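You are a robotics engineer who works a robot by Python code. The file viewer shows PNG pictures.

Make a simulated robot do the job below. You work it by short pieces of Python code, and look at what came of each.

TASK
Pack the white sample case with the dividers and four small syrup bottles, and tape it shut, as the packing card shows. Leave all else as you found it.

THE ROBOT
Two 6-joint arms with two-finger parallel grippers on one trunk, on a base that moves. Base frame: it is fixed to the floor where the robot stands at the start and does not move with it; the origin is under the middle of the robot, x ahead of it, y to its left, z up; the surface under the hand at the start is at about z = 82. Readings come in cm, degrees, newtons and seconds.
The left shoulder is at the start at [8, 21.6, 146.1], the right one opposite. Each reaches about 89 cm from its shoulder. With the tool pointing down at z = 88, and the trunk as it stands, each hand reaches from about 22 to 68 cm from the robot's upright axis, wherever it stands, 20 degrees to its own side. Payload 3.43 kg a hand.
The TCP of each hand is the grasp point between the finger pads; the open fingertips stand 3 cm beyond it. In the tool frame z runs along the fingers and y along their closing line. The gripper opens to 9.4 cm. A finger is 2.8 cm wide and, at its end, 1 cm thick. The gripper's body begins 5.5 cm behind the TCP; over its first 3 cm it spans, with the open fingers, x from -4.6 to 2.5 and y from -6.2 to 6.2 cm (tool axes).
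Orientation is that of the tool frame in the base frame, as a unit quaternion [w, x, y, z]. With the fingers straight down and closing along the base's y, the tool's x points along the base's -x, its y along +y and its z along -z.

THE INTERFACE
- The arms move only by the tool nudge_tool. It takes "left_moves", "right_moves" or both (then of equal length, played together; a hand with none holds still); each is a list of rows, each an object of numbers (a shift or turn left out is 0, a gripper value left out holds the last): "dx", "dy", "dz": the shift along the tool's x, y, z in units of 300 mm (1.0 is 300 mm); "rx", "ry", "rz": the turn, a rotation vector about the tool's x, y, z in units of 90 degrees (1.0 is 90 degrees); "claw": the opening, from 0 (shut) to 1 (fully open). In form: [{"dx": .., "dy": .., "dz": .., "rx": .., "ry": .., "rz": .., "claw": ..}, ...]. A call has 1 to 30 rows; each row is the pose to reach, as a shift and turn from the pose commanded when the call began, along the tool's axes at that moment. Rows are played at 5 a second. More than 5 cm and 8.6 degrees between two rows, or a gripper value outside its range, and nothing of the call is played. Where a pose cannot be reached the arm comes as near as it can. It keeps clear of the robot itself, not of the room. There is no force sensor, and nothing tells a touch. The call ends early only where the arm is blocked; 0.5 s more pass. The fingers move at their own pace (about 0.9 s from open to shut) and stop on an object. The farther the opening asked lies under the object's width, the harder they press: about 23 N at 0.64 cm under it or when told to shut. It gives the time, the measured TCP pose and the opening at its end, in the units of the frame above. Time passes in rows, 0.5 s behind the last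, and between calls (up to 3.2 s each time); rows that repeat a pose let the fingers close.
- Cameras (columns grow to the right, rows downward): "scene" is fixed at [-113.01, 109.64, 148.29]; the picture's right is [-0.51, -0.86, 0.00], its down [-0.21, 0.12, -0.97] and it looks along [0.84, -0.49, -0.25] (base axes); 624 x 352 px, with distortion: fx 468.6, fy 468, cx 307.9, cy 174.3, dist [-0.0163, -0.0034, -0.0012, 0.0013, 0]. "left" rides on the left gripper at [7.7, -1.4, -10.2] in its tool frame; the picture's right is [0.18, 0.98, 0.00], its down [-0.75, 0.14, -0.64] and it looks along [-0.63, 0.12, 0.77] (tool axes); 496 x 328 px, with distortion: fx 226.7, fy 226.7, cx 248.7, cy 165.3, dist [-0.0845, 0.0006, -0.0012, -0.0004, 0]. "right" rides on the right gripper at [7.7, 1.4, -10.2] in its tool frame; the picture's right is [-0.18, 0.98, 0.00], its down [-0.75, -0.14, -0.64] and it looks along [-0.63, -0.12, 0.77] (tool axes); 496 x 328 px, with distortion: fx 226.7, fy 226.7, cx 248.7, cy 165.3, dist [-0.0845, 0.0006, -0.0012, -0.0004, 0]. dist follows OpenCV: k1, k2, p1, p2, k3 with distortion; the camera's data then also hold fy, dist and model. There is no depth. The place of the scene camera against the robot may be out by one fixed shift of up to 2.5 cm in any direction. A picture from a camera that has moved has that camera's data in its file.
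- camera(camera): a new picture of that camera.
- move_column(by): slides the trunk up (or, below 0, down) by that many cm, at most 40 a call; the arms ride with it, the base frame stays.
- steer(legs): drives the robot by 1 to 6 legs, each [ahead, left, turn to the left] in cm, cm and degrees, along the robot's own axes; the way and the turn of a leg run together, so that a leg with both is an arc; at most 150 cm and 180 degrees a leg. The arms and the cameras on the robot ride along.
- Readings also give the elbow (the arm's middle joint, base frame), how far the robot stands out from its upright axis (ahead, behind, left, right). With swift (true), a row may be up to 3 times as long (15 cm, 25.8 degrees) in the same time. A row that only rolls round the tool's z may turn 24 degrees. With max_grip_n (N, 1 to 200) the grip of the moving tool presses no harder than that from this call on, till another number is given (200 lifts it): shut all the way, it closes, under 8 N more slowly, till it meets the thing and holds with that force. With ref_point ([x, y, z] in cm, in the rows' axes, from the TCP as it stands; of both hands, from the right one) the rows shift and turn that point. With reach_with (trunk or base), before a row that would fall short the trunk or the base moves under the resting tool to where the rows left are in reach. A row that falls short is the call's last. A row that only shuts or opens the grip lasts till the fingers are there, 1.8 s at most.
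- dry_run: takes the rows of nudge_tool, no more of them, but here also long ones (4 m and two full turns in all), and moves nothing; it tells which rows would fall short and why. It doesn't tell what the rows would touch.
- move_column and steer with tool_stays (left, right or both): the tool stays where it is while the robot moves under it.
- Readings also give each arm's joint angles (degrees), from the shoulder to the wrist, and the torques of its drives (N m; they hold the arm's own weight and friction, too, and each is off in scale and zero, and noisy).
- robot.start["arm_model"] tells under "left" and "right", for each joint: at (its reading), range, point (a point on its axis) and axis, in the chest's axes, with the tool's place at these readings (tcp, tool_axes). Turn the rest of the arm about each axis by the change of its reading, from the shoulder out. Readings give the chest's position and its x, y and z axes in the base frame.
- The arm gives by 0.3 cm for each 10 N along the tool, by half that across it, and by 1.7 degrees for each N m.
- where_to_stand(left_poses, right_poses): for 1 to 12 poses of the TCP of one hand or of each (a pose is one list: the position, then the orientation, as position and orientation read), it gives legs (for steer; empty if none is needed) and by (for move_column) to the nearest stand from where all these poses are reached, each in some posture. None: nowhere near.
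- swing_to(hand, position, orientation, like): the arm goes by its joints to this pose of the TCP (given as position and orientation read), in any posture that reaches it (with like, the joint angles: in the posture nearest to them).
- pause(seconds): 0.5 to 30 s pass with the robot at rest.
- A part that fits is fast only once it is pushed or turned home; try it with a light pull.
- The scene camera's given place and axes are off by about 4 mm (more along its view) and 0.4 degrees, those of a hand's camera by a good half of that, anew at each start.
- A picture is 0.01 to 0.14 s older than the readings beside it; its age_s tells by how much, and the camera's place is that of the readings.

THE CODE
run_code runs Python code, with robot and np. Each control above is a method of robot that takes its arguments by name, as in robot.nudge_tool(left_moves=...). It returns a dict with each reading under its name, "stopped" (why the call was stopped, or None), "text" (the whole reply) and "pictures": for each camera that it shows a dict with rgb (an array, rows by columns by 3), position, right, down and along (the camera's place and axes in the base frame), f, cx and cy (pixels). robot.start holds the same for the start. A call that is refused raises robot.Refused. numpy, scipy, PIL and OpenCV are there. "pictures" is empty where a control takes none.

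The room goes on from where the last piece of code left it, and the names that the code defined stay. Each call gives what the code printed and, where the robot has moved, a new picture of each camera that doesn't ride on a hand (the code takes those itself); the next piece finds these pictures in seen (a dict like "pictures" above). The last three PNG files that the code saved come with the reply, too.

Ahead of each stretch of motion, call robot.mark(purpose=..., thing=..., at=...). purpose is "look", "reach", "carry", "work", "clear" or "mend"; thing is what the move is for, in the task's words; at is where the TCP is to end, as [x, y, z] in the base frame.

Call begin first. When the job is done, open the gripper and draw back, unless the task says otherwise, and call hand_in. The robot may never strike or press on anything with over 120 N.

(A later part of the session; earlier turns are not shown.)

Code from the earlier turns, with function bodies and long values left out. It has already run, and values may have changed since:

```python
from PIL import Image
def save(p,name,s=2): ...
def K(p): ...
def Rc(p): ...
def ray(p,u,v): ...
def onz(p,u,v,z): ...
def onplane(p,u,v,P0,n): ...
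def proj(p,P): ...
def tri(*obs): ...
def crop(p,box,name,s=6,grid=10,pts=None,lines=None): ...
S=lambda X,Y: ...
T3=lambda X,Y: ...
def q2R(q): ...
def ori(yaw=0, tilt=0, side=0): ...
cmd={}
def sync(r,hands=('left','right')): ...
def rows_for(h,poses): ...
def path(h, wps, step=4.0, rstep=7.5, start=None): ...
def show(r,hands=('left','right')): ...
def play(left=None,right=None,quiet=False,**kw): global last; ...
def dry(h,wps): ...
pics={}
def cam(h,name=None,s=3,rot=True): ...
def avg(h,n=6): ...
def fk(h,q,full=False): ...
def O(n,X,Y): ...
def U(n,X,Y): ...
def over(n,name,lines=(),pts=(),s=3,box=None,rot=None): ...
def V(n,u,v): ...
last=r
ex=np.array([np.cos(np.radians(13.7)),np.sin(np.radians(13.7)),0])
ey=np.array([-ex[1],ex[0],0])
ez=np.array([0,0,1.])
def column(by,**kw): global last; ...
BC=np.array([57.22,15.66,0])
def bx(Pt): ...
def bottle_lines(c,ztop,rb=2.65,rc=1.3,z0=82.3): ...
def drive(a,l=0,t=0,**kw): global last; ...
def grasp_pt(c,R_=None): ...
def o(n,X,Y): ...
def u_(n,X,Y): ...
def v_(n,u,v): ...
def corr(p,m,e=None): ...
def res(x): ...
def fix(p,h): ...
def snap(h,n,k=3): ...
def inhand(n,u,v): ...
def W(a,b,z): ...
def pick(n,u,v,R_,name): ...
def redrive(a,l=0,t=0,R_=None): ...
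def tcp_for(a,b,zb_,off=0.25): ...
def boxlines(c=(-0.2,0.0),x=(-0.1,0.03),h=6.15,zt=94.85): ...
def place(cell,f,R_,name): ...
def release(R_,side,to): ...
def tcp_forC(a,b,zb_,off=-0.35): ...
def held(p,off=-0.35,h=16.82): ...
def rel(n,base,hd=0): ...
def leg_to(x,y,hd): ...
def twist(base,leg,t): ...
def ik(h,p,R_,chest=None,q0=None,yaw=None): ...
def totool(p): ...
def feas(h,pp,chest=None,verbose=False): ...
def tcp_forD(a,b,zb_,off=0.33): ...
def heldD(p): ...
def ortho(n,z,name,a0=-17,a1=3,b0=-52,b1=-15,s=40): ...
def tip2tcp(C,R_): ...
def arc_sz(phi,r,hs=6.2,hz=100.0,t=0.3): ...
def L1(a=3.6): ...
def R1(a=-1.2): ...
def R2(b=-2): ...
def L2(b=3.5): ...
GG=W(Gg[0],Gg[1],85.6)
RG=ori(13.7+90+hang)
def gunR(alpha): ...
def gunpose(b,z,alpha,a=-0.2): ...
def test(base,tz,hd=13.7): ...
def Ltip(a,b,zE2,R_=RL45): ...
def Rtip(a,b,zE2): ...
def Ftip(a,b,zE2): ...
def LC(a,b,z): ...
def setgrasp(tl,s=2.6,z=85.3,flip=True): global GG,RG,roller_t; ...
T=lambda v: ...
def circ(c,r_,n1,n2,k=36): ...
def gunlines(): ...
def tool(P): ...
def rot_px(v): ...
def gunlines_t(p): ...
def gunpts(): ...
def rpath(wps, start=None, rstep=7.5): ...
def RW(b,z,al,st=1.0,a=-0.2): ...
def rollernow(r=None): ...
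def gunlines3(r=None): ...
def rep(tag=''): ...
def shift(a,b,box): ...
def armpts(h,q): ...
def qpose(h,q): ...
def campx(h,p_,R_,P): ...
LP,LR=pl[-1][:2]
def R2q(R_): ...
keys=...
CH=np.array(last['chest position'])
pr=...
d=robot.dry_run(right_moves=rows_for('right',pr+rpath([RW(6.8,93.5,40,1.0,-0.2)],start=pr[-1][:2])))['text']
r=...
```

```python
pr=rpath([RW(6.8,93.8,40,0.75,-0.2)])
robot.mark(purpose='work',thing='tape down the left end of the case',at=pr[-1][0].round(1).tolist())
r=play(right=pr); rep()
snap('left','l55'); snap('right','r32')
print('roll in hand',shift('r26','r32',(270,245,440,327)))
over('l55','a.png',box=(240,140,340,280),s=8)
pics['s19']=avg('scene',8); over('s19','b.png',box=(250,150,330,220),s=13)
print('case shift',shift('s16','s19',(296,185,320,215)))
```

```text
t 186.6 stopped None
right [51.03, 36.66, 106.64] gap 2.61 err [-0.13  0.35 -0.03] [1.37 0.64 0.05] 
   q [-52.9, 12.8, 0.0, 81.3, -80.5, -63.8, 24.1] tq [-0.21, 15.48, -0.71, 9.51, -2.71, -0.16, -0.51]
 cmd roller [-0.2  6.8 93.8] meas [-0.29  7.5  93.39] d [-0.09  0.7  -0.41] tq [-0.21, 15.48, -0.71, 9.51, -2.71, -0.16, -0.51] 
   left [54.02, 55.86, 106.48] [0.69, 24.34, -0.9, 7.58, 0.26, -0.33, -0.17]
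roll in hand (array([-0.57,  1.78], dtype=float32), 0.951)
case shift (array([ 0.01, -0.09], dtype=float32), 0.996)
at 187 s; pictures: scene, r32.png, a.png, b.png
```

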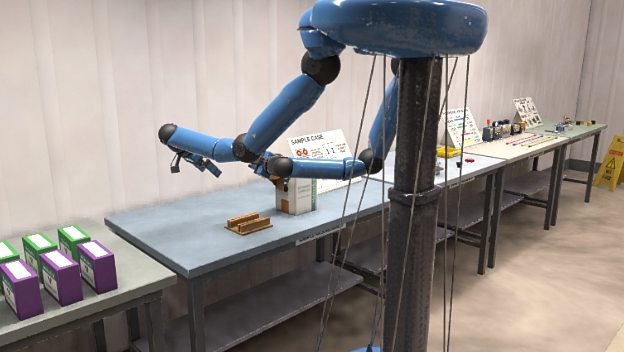

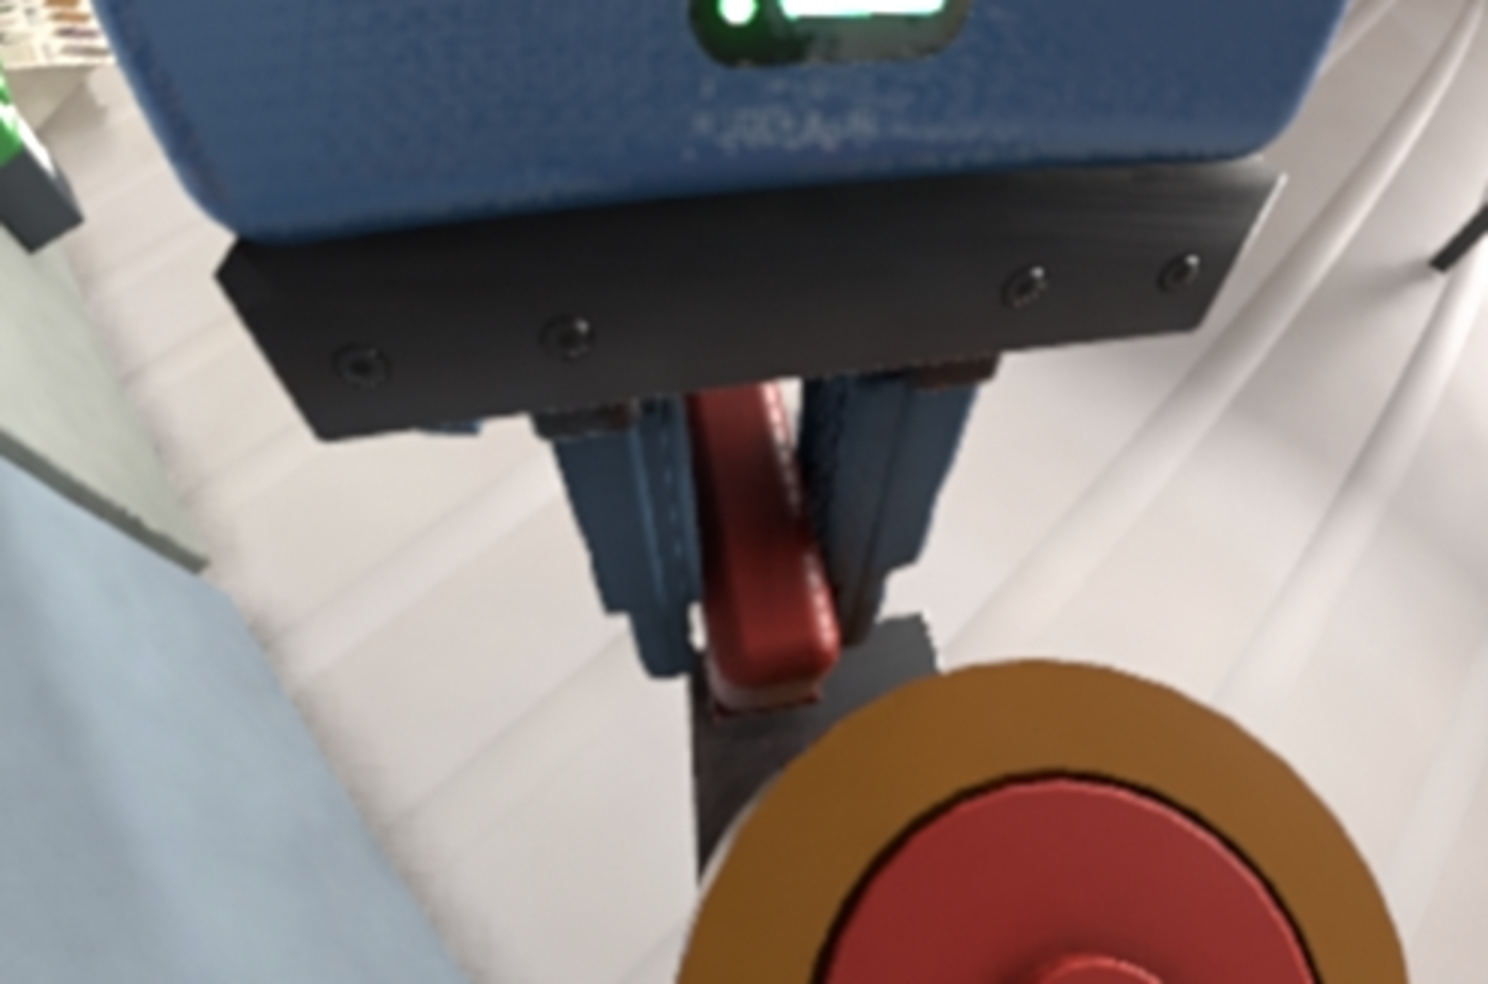

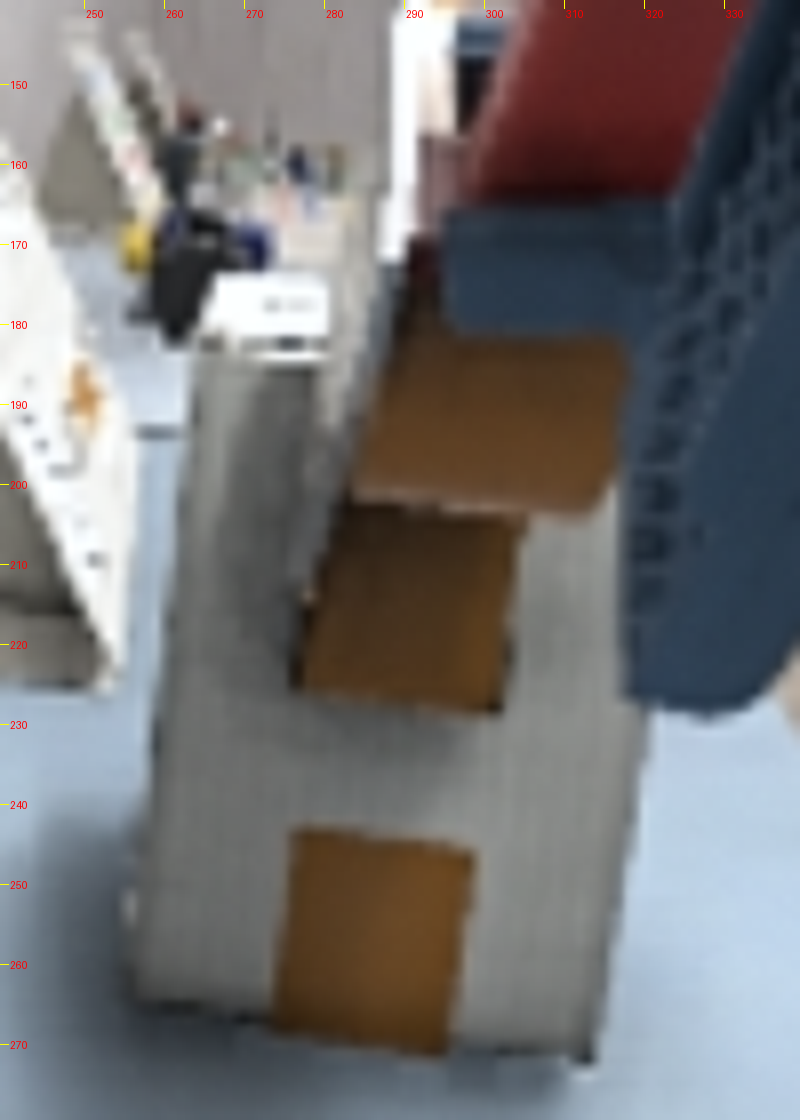

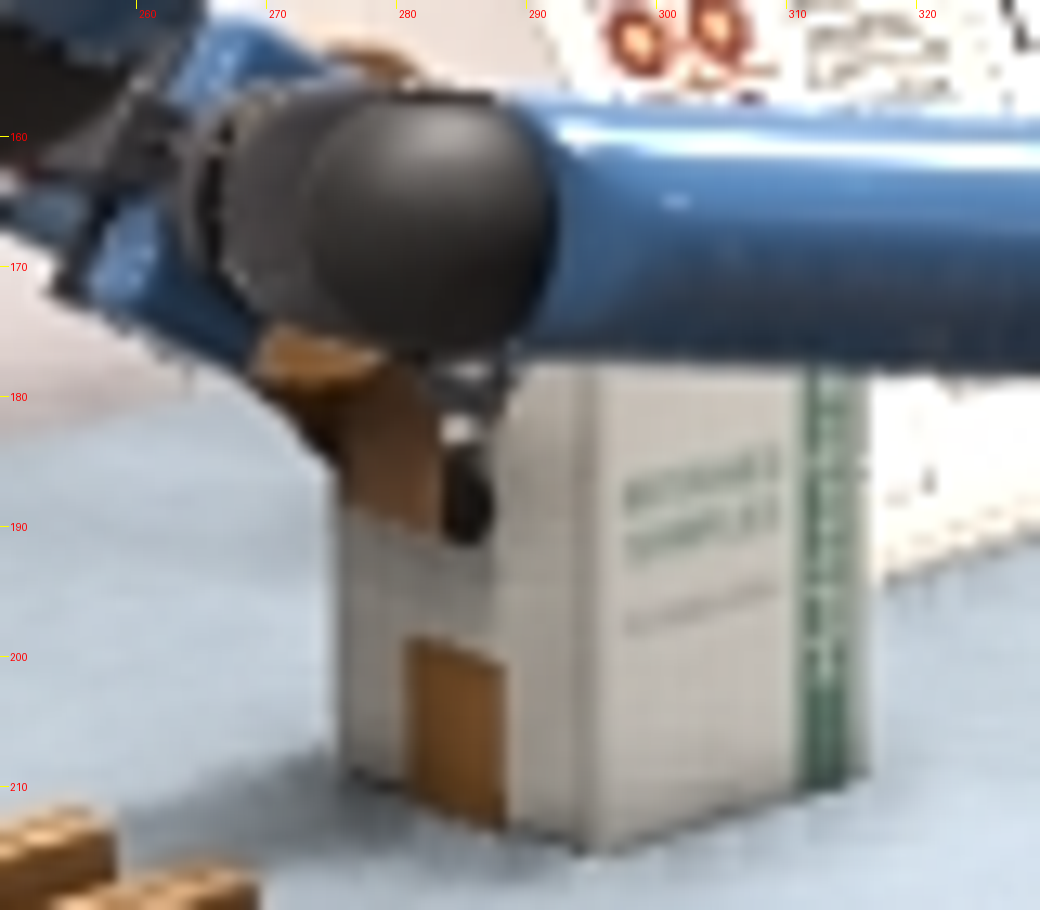

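```python
pics['s19b']=avg('scene',16)
tape=[(W(-2.6,6.1,100.5),W(-2.6,6.1,93.4)),(W(2.2,6.1,100.5),W(2.2,6.1,93.4)),(W(-2.6,6.1,88),W(-2.6,6.1,82.2))]
over('s19b','a.png',box=(272,168,302,204),s=28)
over('s18','b.png',box=(272,158,302,194),s=28)
print(pics['s19b']['rgb'][178:192,284:291].astype(int)[:,:,0]-pics['s19b']['rgb'][178:192,284:291].astype(int)[:,:,2])
print(pics['s18']['rgb'][168:182,284:291].astype(int)[:,:,0]-pics['s18']['rgb'][168:182,284:291].astype(int)[:,:,2])
```

```text
[[ 3  3  3  0 -3 -3  0]
 [ 0  0  0  1  2  4 10]
 [ 2 -1 -1  3  7 11 14]
 [10  3  2  7 12 16 16]
 [17 10  7 11 15 17 18]
 [21 13 10 12 15 17 17]
 [22 13 10 11 14 16 16]
 [22 12  9 10 13 16 16]
 [21 10  7  9 13 15 16]
 [21  9  6  8 12 14 16]
 [21  9  5  7 11 15 16]
 [21 10  5  7 11 14 16]
 [20 10  6  8 11 14 15]
 [15  9  8  9 12 13 15]]
[[  5   2   3   9  25  54  84]
 [  8   4   6  20  48  83 109]
 [ 17  10  13  32  65  90 100]
 [ 26  20  23  42  64  72  39]
 [ 31  25  30  43  52  48  36]
 [ 31  28  35  44  45  36  24]
 [ 32  30  37  46  44  33  22]
 [ 32  27  32  40  40  30  20]
 [ 29  20  22  28  28  23  19]
 [ 25  12  12  15  18  17  16]
 [ 24  10   6   9  13  14  16]
 [ 22   8   5   7  11  14  15]
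 [ 21   9   5   8  11  13  16]
 [ 16   9   6   9  12  14  15]]
at 187 s; pictures: a.png, b.png
```

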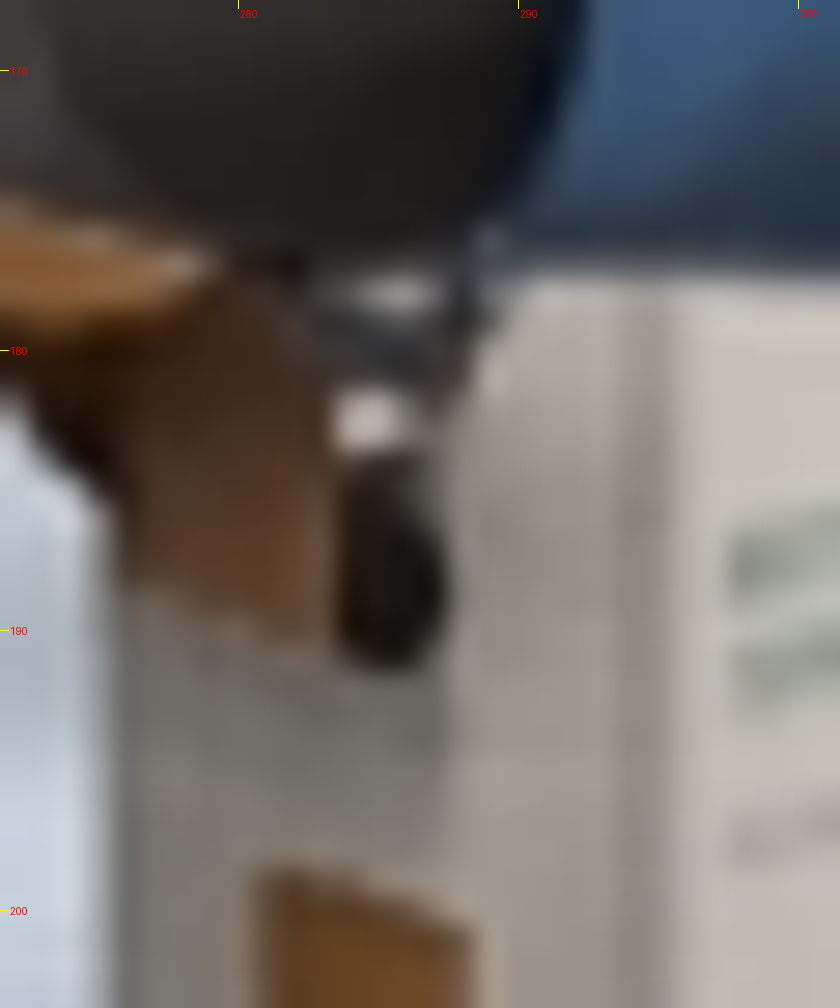

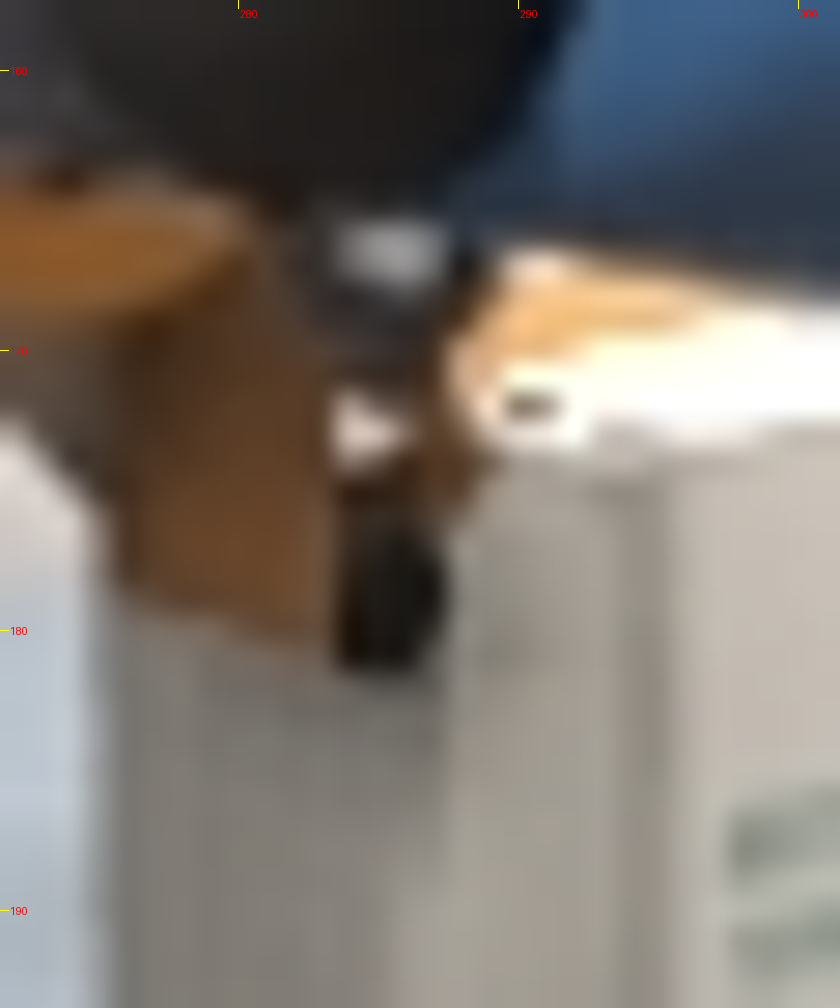

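```python
for n,p in pics.items():
    if p['rgb'].shape[1]!=496: continue
    c=(W(-3.58,-19.66,87.4)-p['position'])@Rc(p).T
    if c[2]<=1: continue
    u=proj(p,W(-3.58,-19.66,87.4))[0]; u=(495-u[0],327-u[1])
    if 10<u[0]<486 and 130<u[1]<320 and np.hypot(c[0],c[1])<1.5*c[2]: print(n,np.round(u),round(c[2],1),bx(p['position']).round())
```

```text
r0 [224. 280.] 22.6 [ -9. -20. 113.]
r4 [164. 316.] 26.7 [-12. -28. 120.]
r5 [176. 225.] 35.7 [-24. -25. 120.]
l11 [281. 170.] 47.8 [ -2.  11. 125.]
l12 [289. 139.] 40.8 [ -1.  11. 116.]
l14 [287. 150.] 42.9 [ -2.  11. 119.]
l15 [432. 197.] 35.9 [ 24.   4. 119.]
l32 [360. 305.] 29.9 [-10.  -5. 123.]
l33 [378. 292.] 25.3 [-11.  -5. 117.]
l34 [403. 299.] 28.0 [-11.   0. 121.]
r10 [393. 309.] 33.3 [-13.   4. 127.]
l36 [271. 229.] 54.6 [ -2.  34. 108.]
r11 [411. 289.] 30.0 [-13.   4. 121.]
r12 [454. 229.] 22.7 [-14.   4. 108.]
r13 [413. 299.] 26.8 [-12.   2. 118.]
l37 [291. 228.] 50.3 [  2.  30. 105.]
l38 [295. 256.] 37.4 [  2.  17. 105.]
l39 [297. 266.] 32.9 [  2.  13. 105.]
l40 [297. 266.] 32.9 [  2.  13. 105.]
r17 [376. 260.] 30.1 [-30.  -0. 106.]
l41 [295. 265.] 33.1 [  2.  13. 105.]
l42 [349. 240.] 37.1 [ 11.  18. 102.]
l43 [284. 253.] 38.4 [  0.  18. 106.]
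l44 [271. 250.] 38.7 [ -2.  18. 105.]
l45 [271. 250.] 38.7 [ -2.  18. 105.]
l46 [271. 250.] 38.7 [ -2.  18. 105.]
l47 [271. 250.] 38.7 [ -2.  18. 105.]
l48 [271. 250.] 38.7 [ -2.  18. 105.]
l49 [272. 250.] 38.6 [ -2.  18. 105.]
l50 [272. 250.] 38.6 [ -2.  18. 105.]
l51 [271. 251.] 38.6 [ -2.  18. 105.]
l52 [294. 213.] 72.2 [  5.  53. 108.]
l53 [293. 212.] 72.2 [  5.  53. 108.]
l54 [294. 212.] 72.2 [  5.  53. 108.]
l55 [294. 212.] 72.1 [  5.  52. 108.]
at 187 s; pictures: none, as the robot has not moved
```

```python
import cv2
def ortho(n,z,a0,a1,b0,b1,s=50):
    p=pics[n]
    A,B=np.meshgrid(np.linspace(a1,a0,int((a1-a0)*s)),np.linspace(b1,b0,int((b1-b0)*s)),indexing='ij')
    P=BC+A.reshape(-1,1)*ex+B.reshape(-1,1)*ey+z*ez
    u=proj(p,P).astype(np.float32).reshape(A.shape+(2,))
    return cv2.remap(np.ascontiguousarray(p['rgb']).astype(np.uint8),u[...,0],u[...,1],cv2.INTER_CUBIC)
over('r0','a.png',box=(190,235,330,327),s=10)
im=np.vstack([ortho('r0',87.4,-14,0,-38,-16),ortho('r0',82.4,-14,0,-38,-16)])
Image.fromarray(im).save('b.png')
over('r5','c.png',box=(140,190,280,280),s=10)
```

```text
at 187 s; pictures: a.png, b.png, c.png
```

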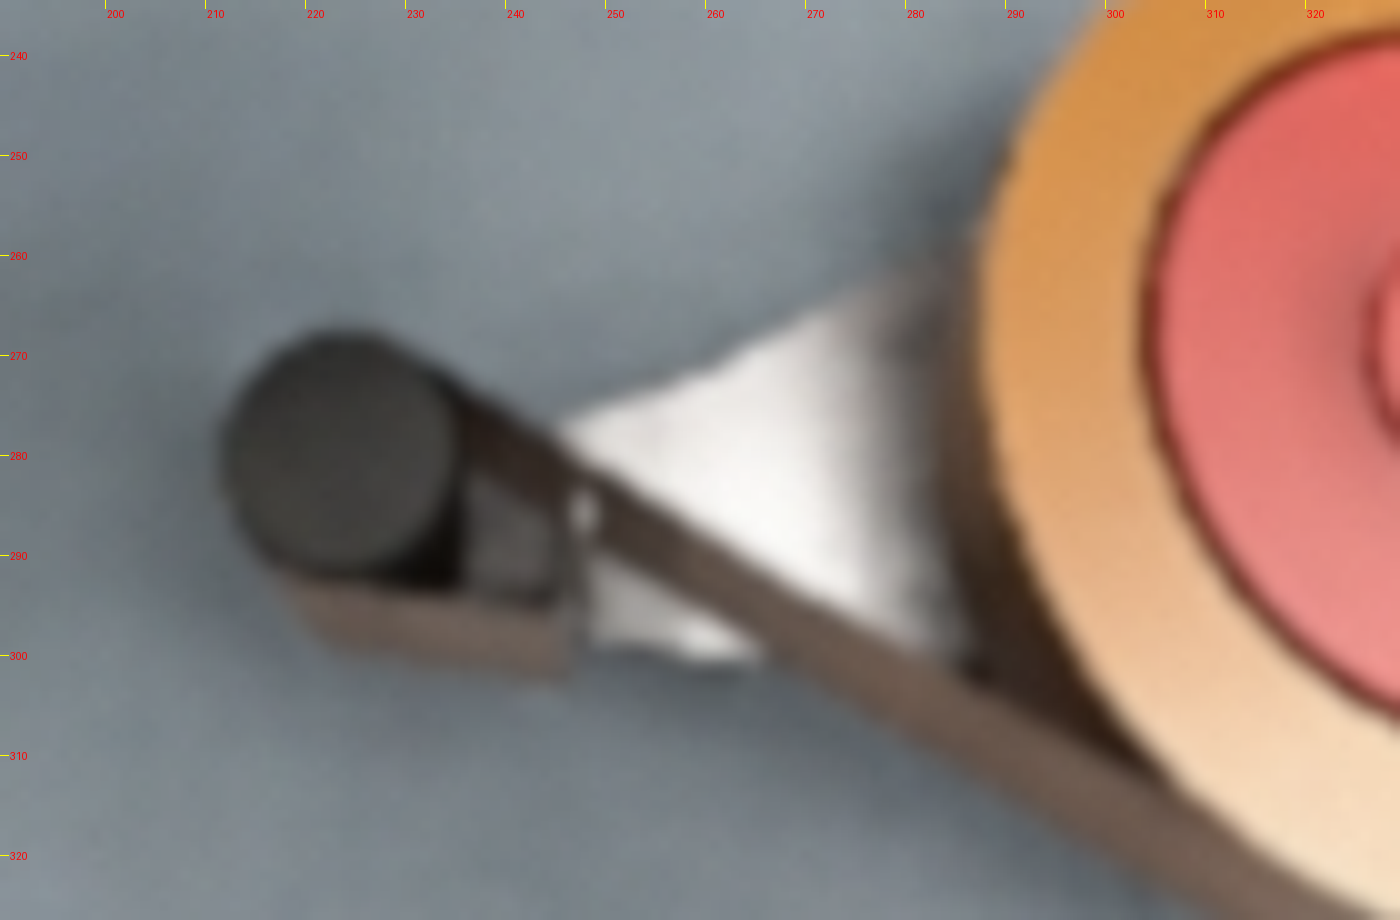

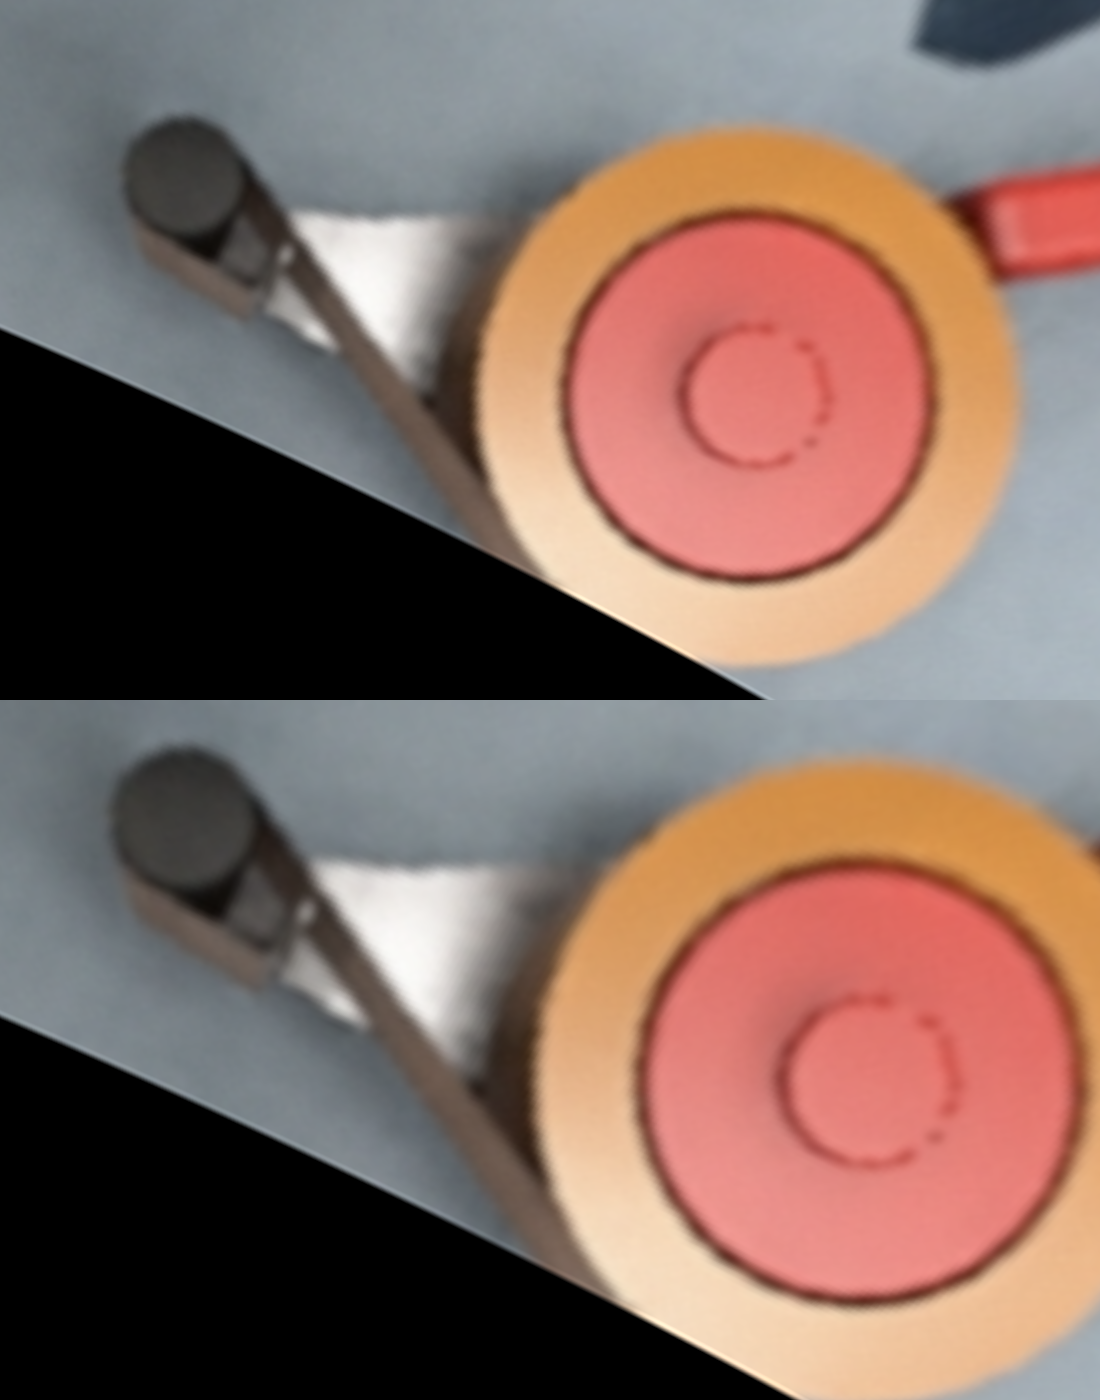

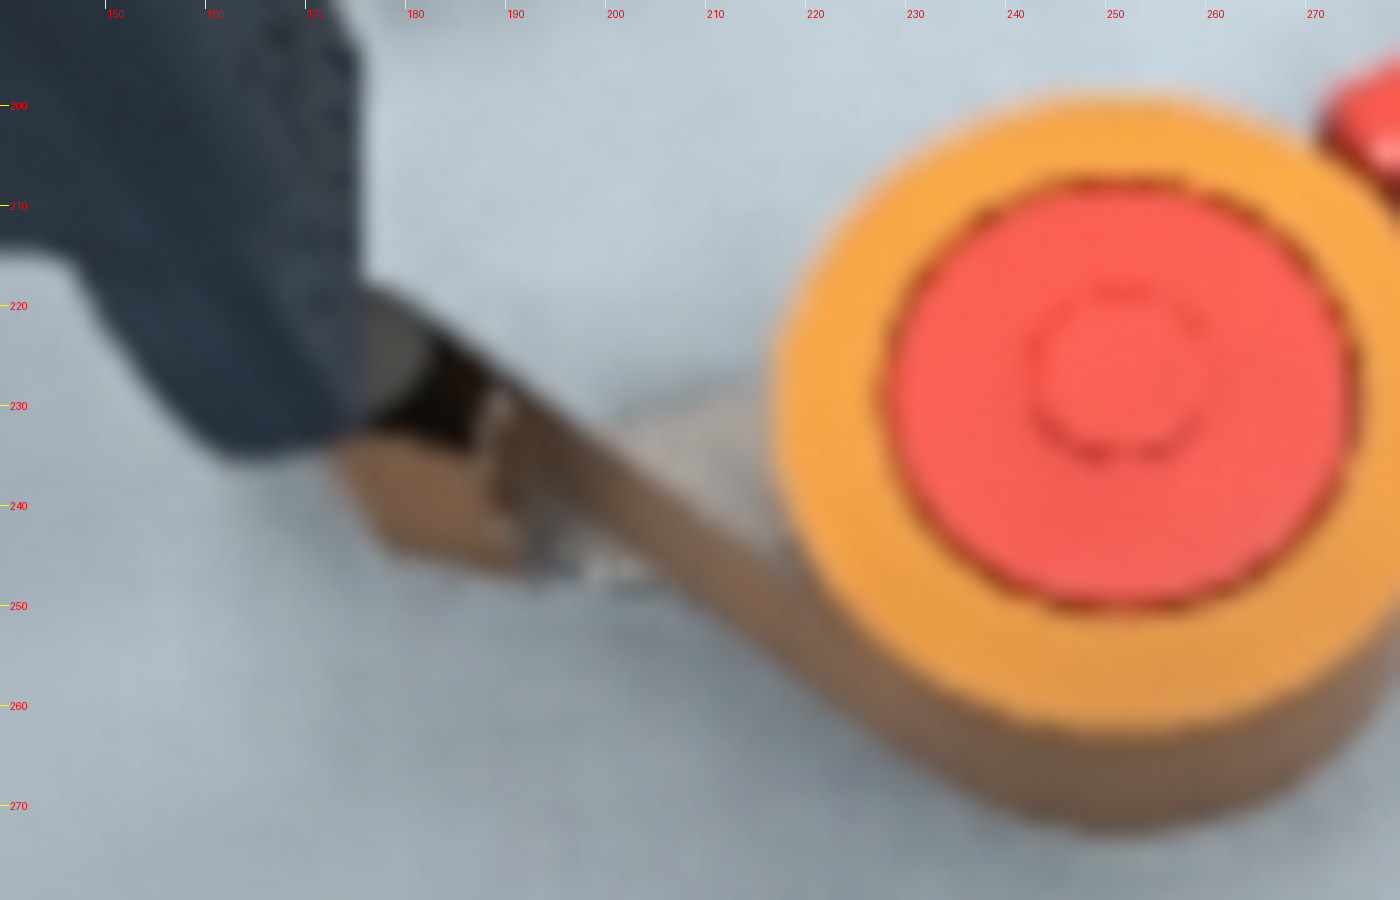

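```python
pr=rpath([RW(6.48,93.9,40,0.17,-0.2)])
robot.mark(purpose='work',thing='press the tape on the left end',at=pr[-1][0].round(1).tolist())
r=play(right=pr); rep()
snap('left','l56')
over('l56','a.png',box=(240,140,340,280),s=8)
pics['s20']=avg('scene',16); over('s20','b.png',box=(272,168,302,204),s=28)
print('case shift',shift('s16','s20',(296,185,320,215)))
print(pics['s20']['rgb'][178:192,284:291].astype(int)[:,:,0]-pics['s20']['rgb'][178:192,284:291].astype(int)[:,:,2])
```

```text
t 187.2 stopped None
right [50.94, 36.4, 106.73] gap 2.65 err [-0.29  0.4  -0.04] [1.73 0.73 0.18] 
   q [-52.8, 12.3, 0.0, 82.3, -80.2, -63.7, 23.9] tq [0.86, 13.57, -0.77, 8.74, -2.92, -0.44, -0.58]
 cmd roller [-0.2   6.48 93.9 ] meas [-0.41  7.36 93.39] d [-0.21  0.88 -0.51] tq [0.86, 13.57, -0.77, 8.74, -2.92, -0.44, -0.58] 
   left [53.99, 55.91, 106.48] [0.56, 24.29, -0.83, 7.51, 0.24, -0.32, -0.19]
case shift (array([ 0.04, -0.08], dtype=float32), 0.996)
[[ 1  0  1  0 -1  0  3]
 [ 1 -1 -1 -1  0  3  8]
 [ 7  1 -2 -1  3  7 12]
 [18  9  6  7 11 13 15]
 [28 20 18 21 22 19 18]
 [32 26 29 34 31 23 18]
 [30 25 28 33 31 24 19]
 [26 18 19 23 24 20 17]
 [23 13 10 13 16 17 16]
 [23  9  6  8 12 14 16]
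 [22  8  4  7 11 14 15]
 [22  8  4  6 10 13 15]
 [20  8  4  6 10 13 15]
 [17  8  6  7 11 13 14]]
at 187 s; pictures: scene, l56.png, a.png, b.png
```

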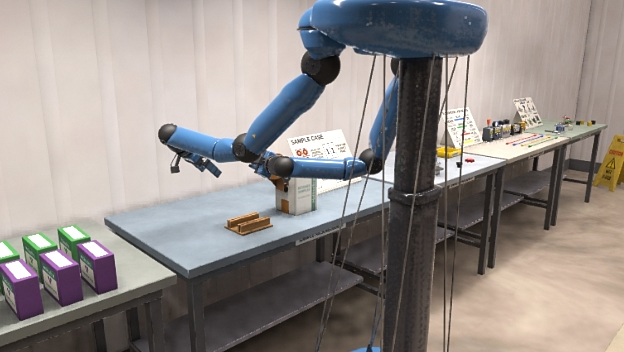

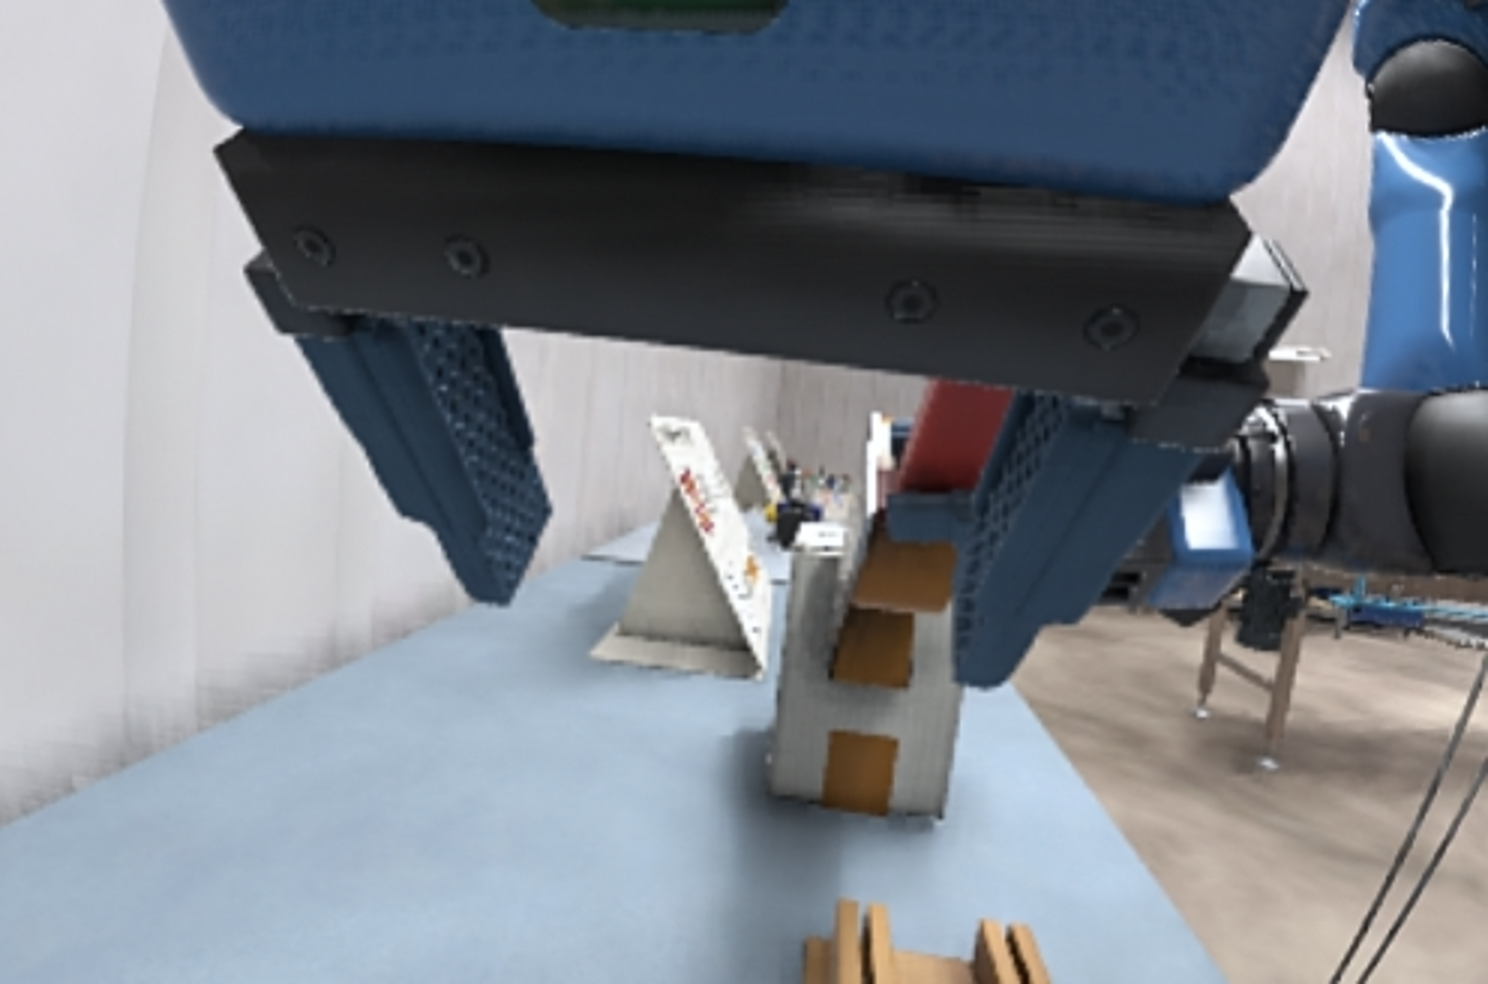

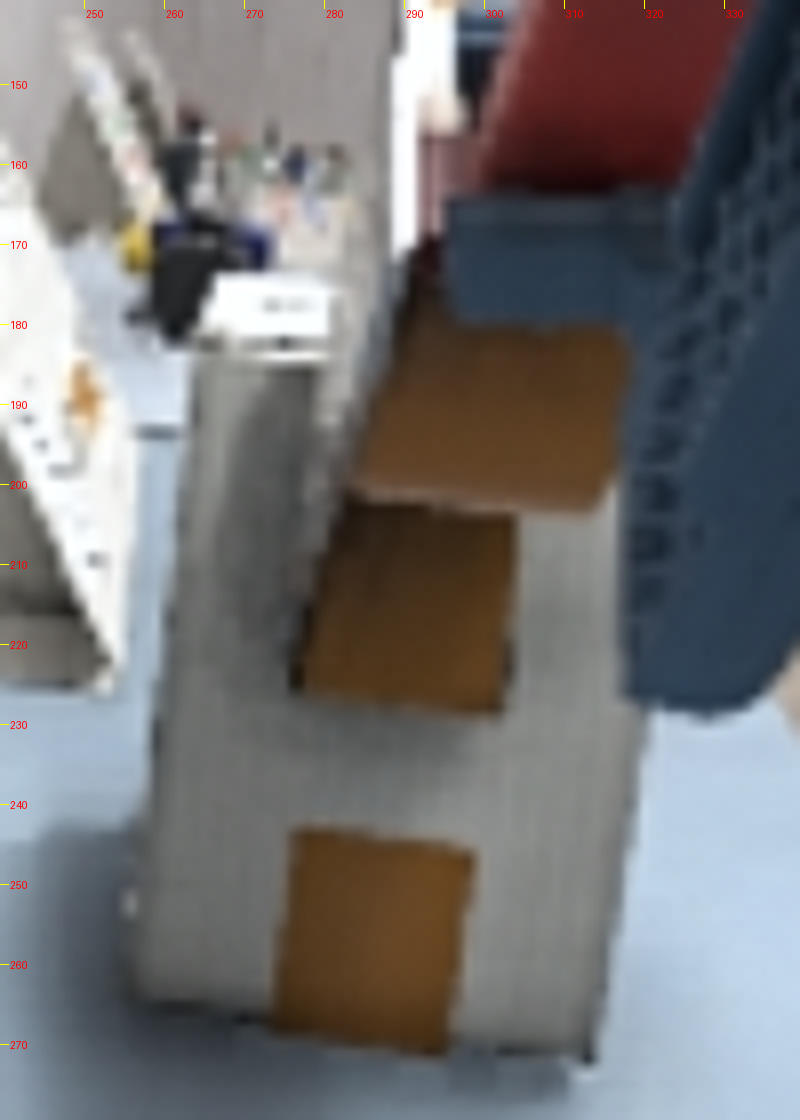

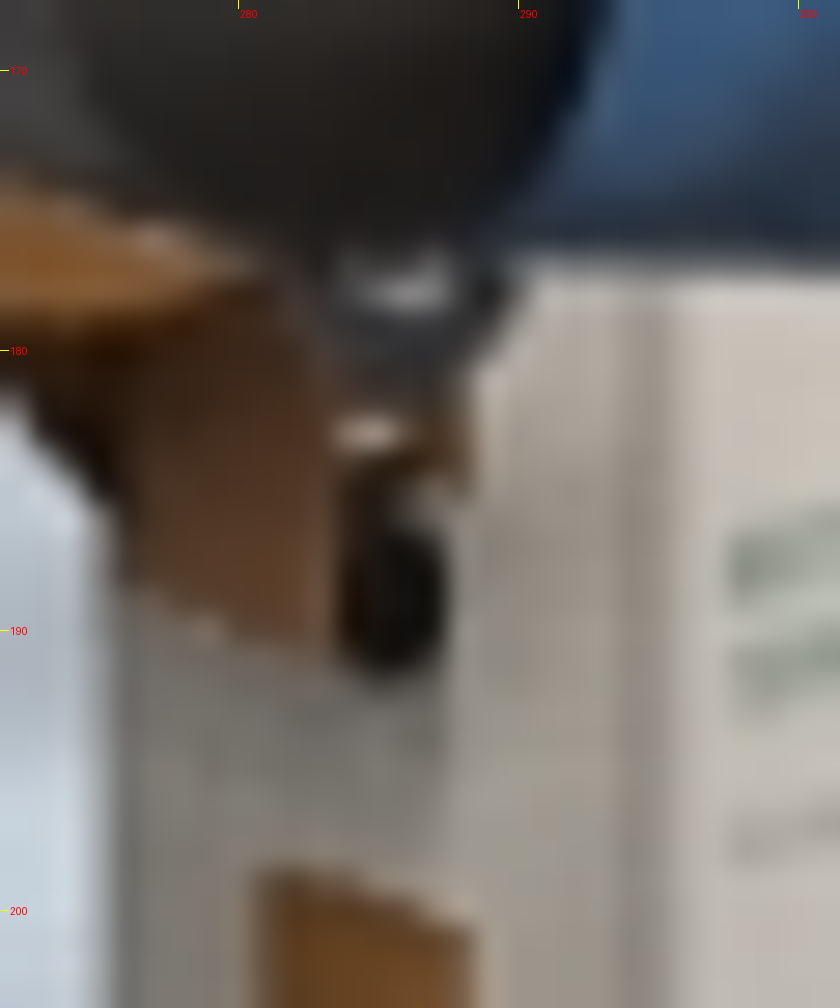

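```python
pr=rpath([RW(6.55,94.1,60,0.5,-0.1)],rstep=3.5)
robot.mark(purpose='work',thing='cut the tape with the gun blade',at=pr[-1][0].round(1).tolist())
r=play(right=pr); rep()
snap('left','l57')
over('l57','a.png',box=(240,140,340,280),s=8)
pics['s21']=avg('scene',16); over('s21','b.png',box=(266,158,306,204),s=22)
print('case shift',shift('s16','s21',(296,185,320,215)))
```

```text
t 188.9 stopped None
right [52.18, 31.55, 111.38] gap 2.72 err [-0.38  0.59  0.16] [2.12 0.31 0.25] 
   q [-47.2, 5.4, 0.0, 101.1, -68.1, -59.6, 27.0] tq [2.66, 8.66, -0.89, 7.21, -2.55, -1.29, -0.6]
 cmd roller [-0.1   6.55 94.1 ] meas [-0.23  7.86 93.93] d [-0.13  1.31 -0.17] tq [2.66, 8.66, -0.89, 7.21, -2.55, -1.29, -0.6] 
   left [53.89, 55.95, 106.54] [0.55, 23.93, -0.87, 7.74, 0.22, -0.33, -0.17]
case shift (array([ 0.23, -0.03], dtype=float32), 0.993)
at 189 s; pictures: scene, l57.png, a.png, b.png
```

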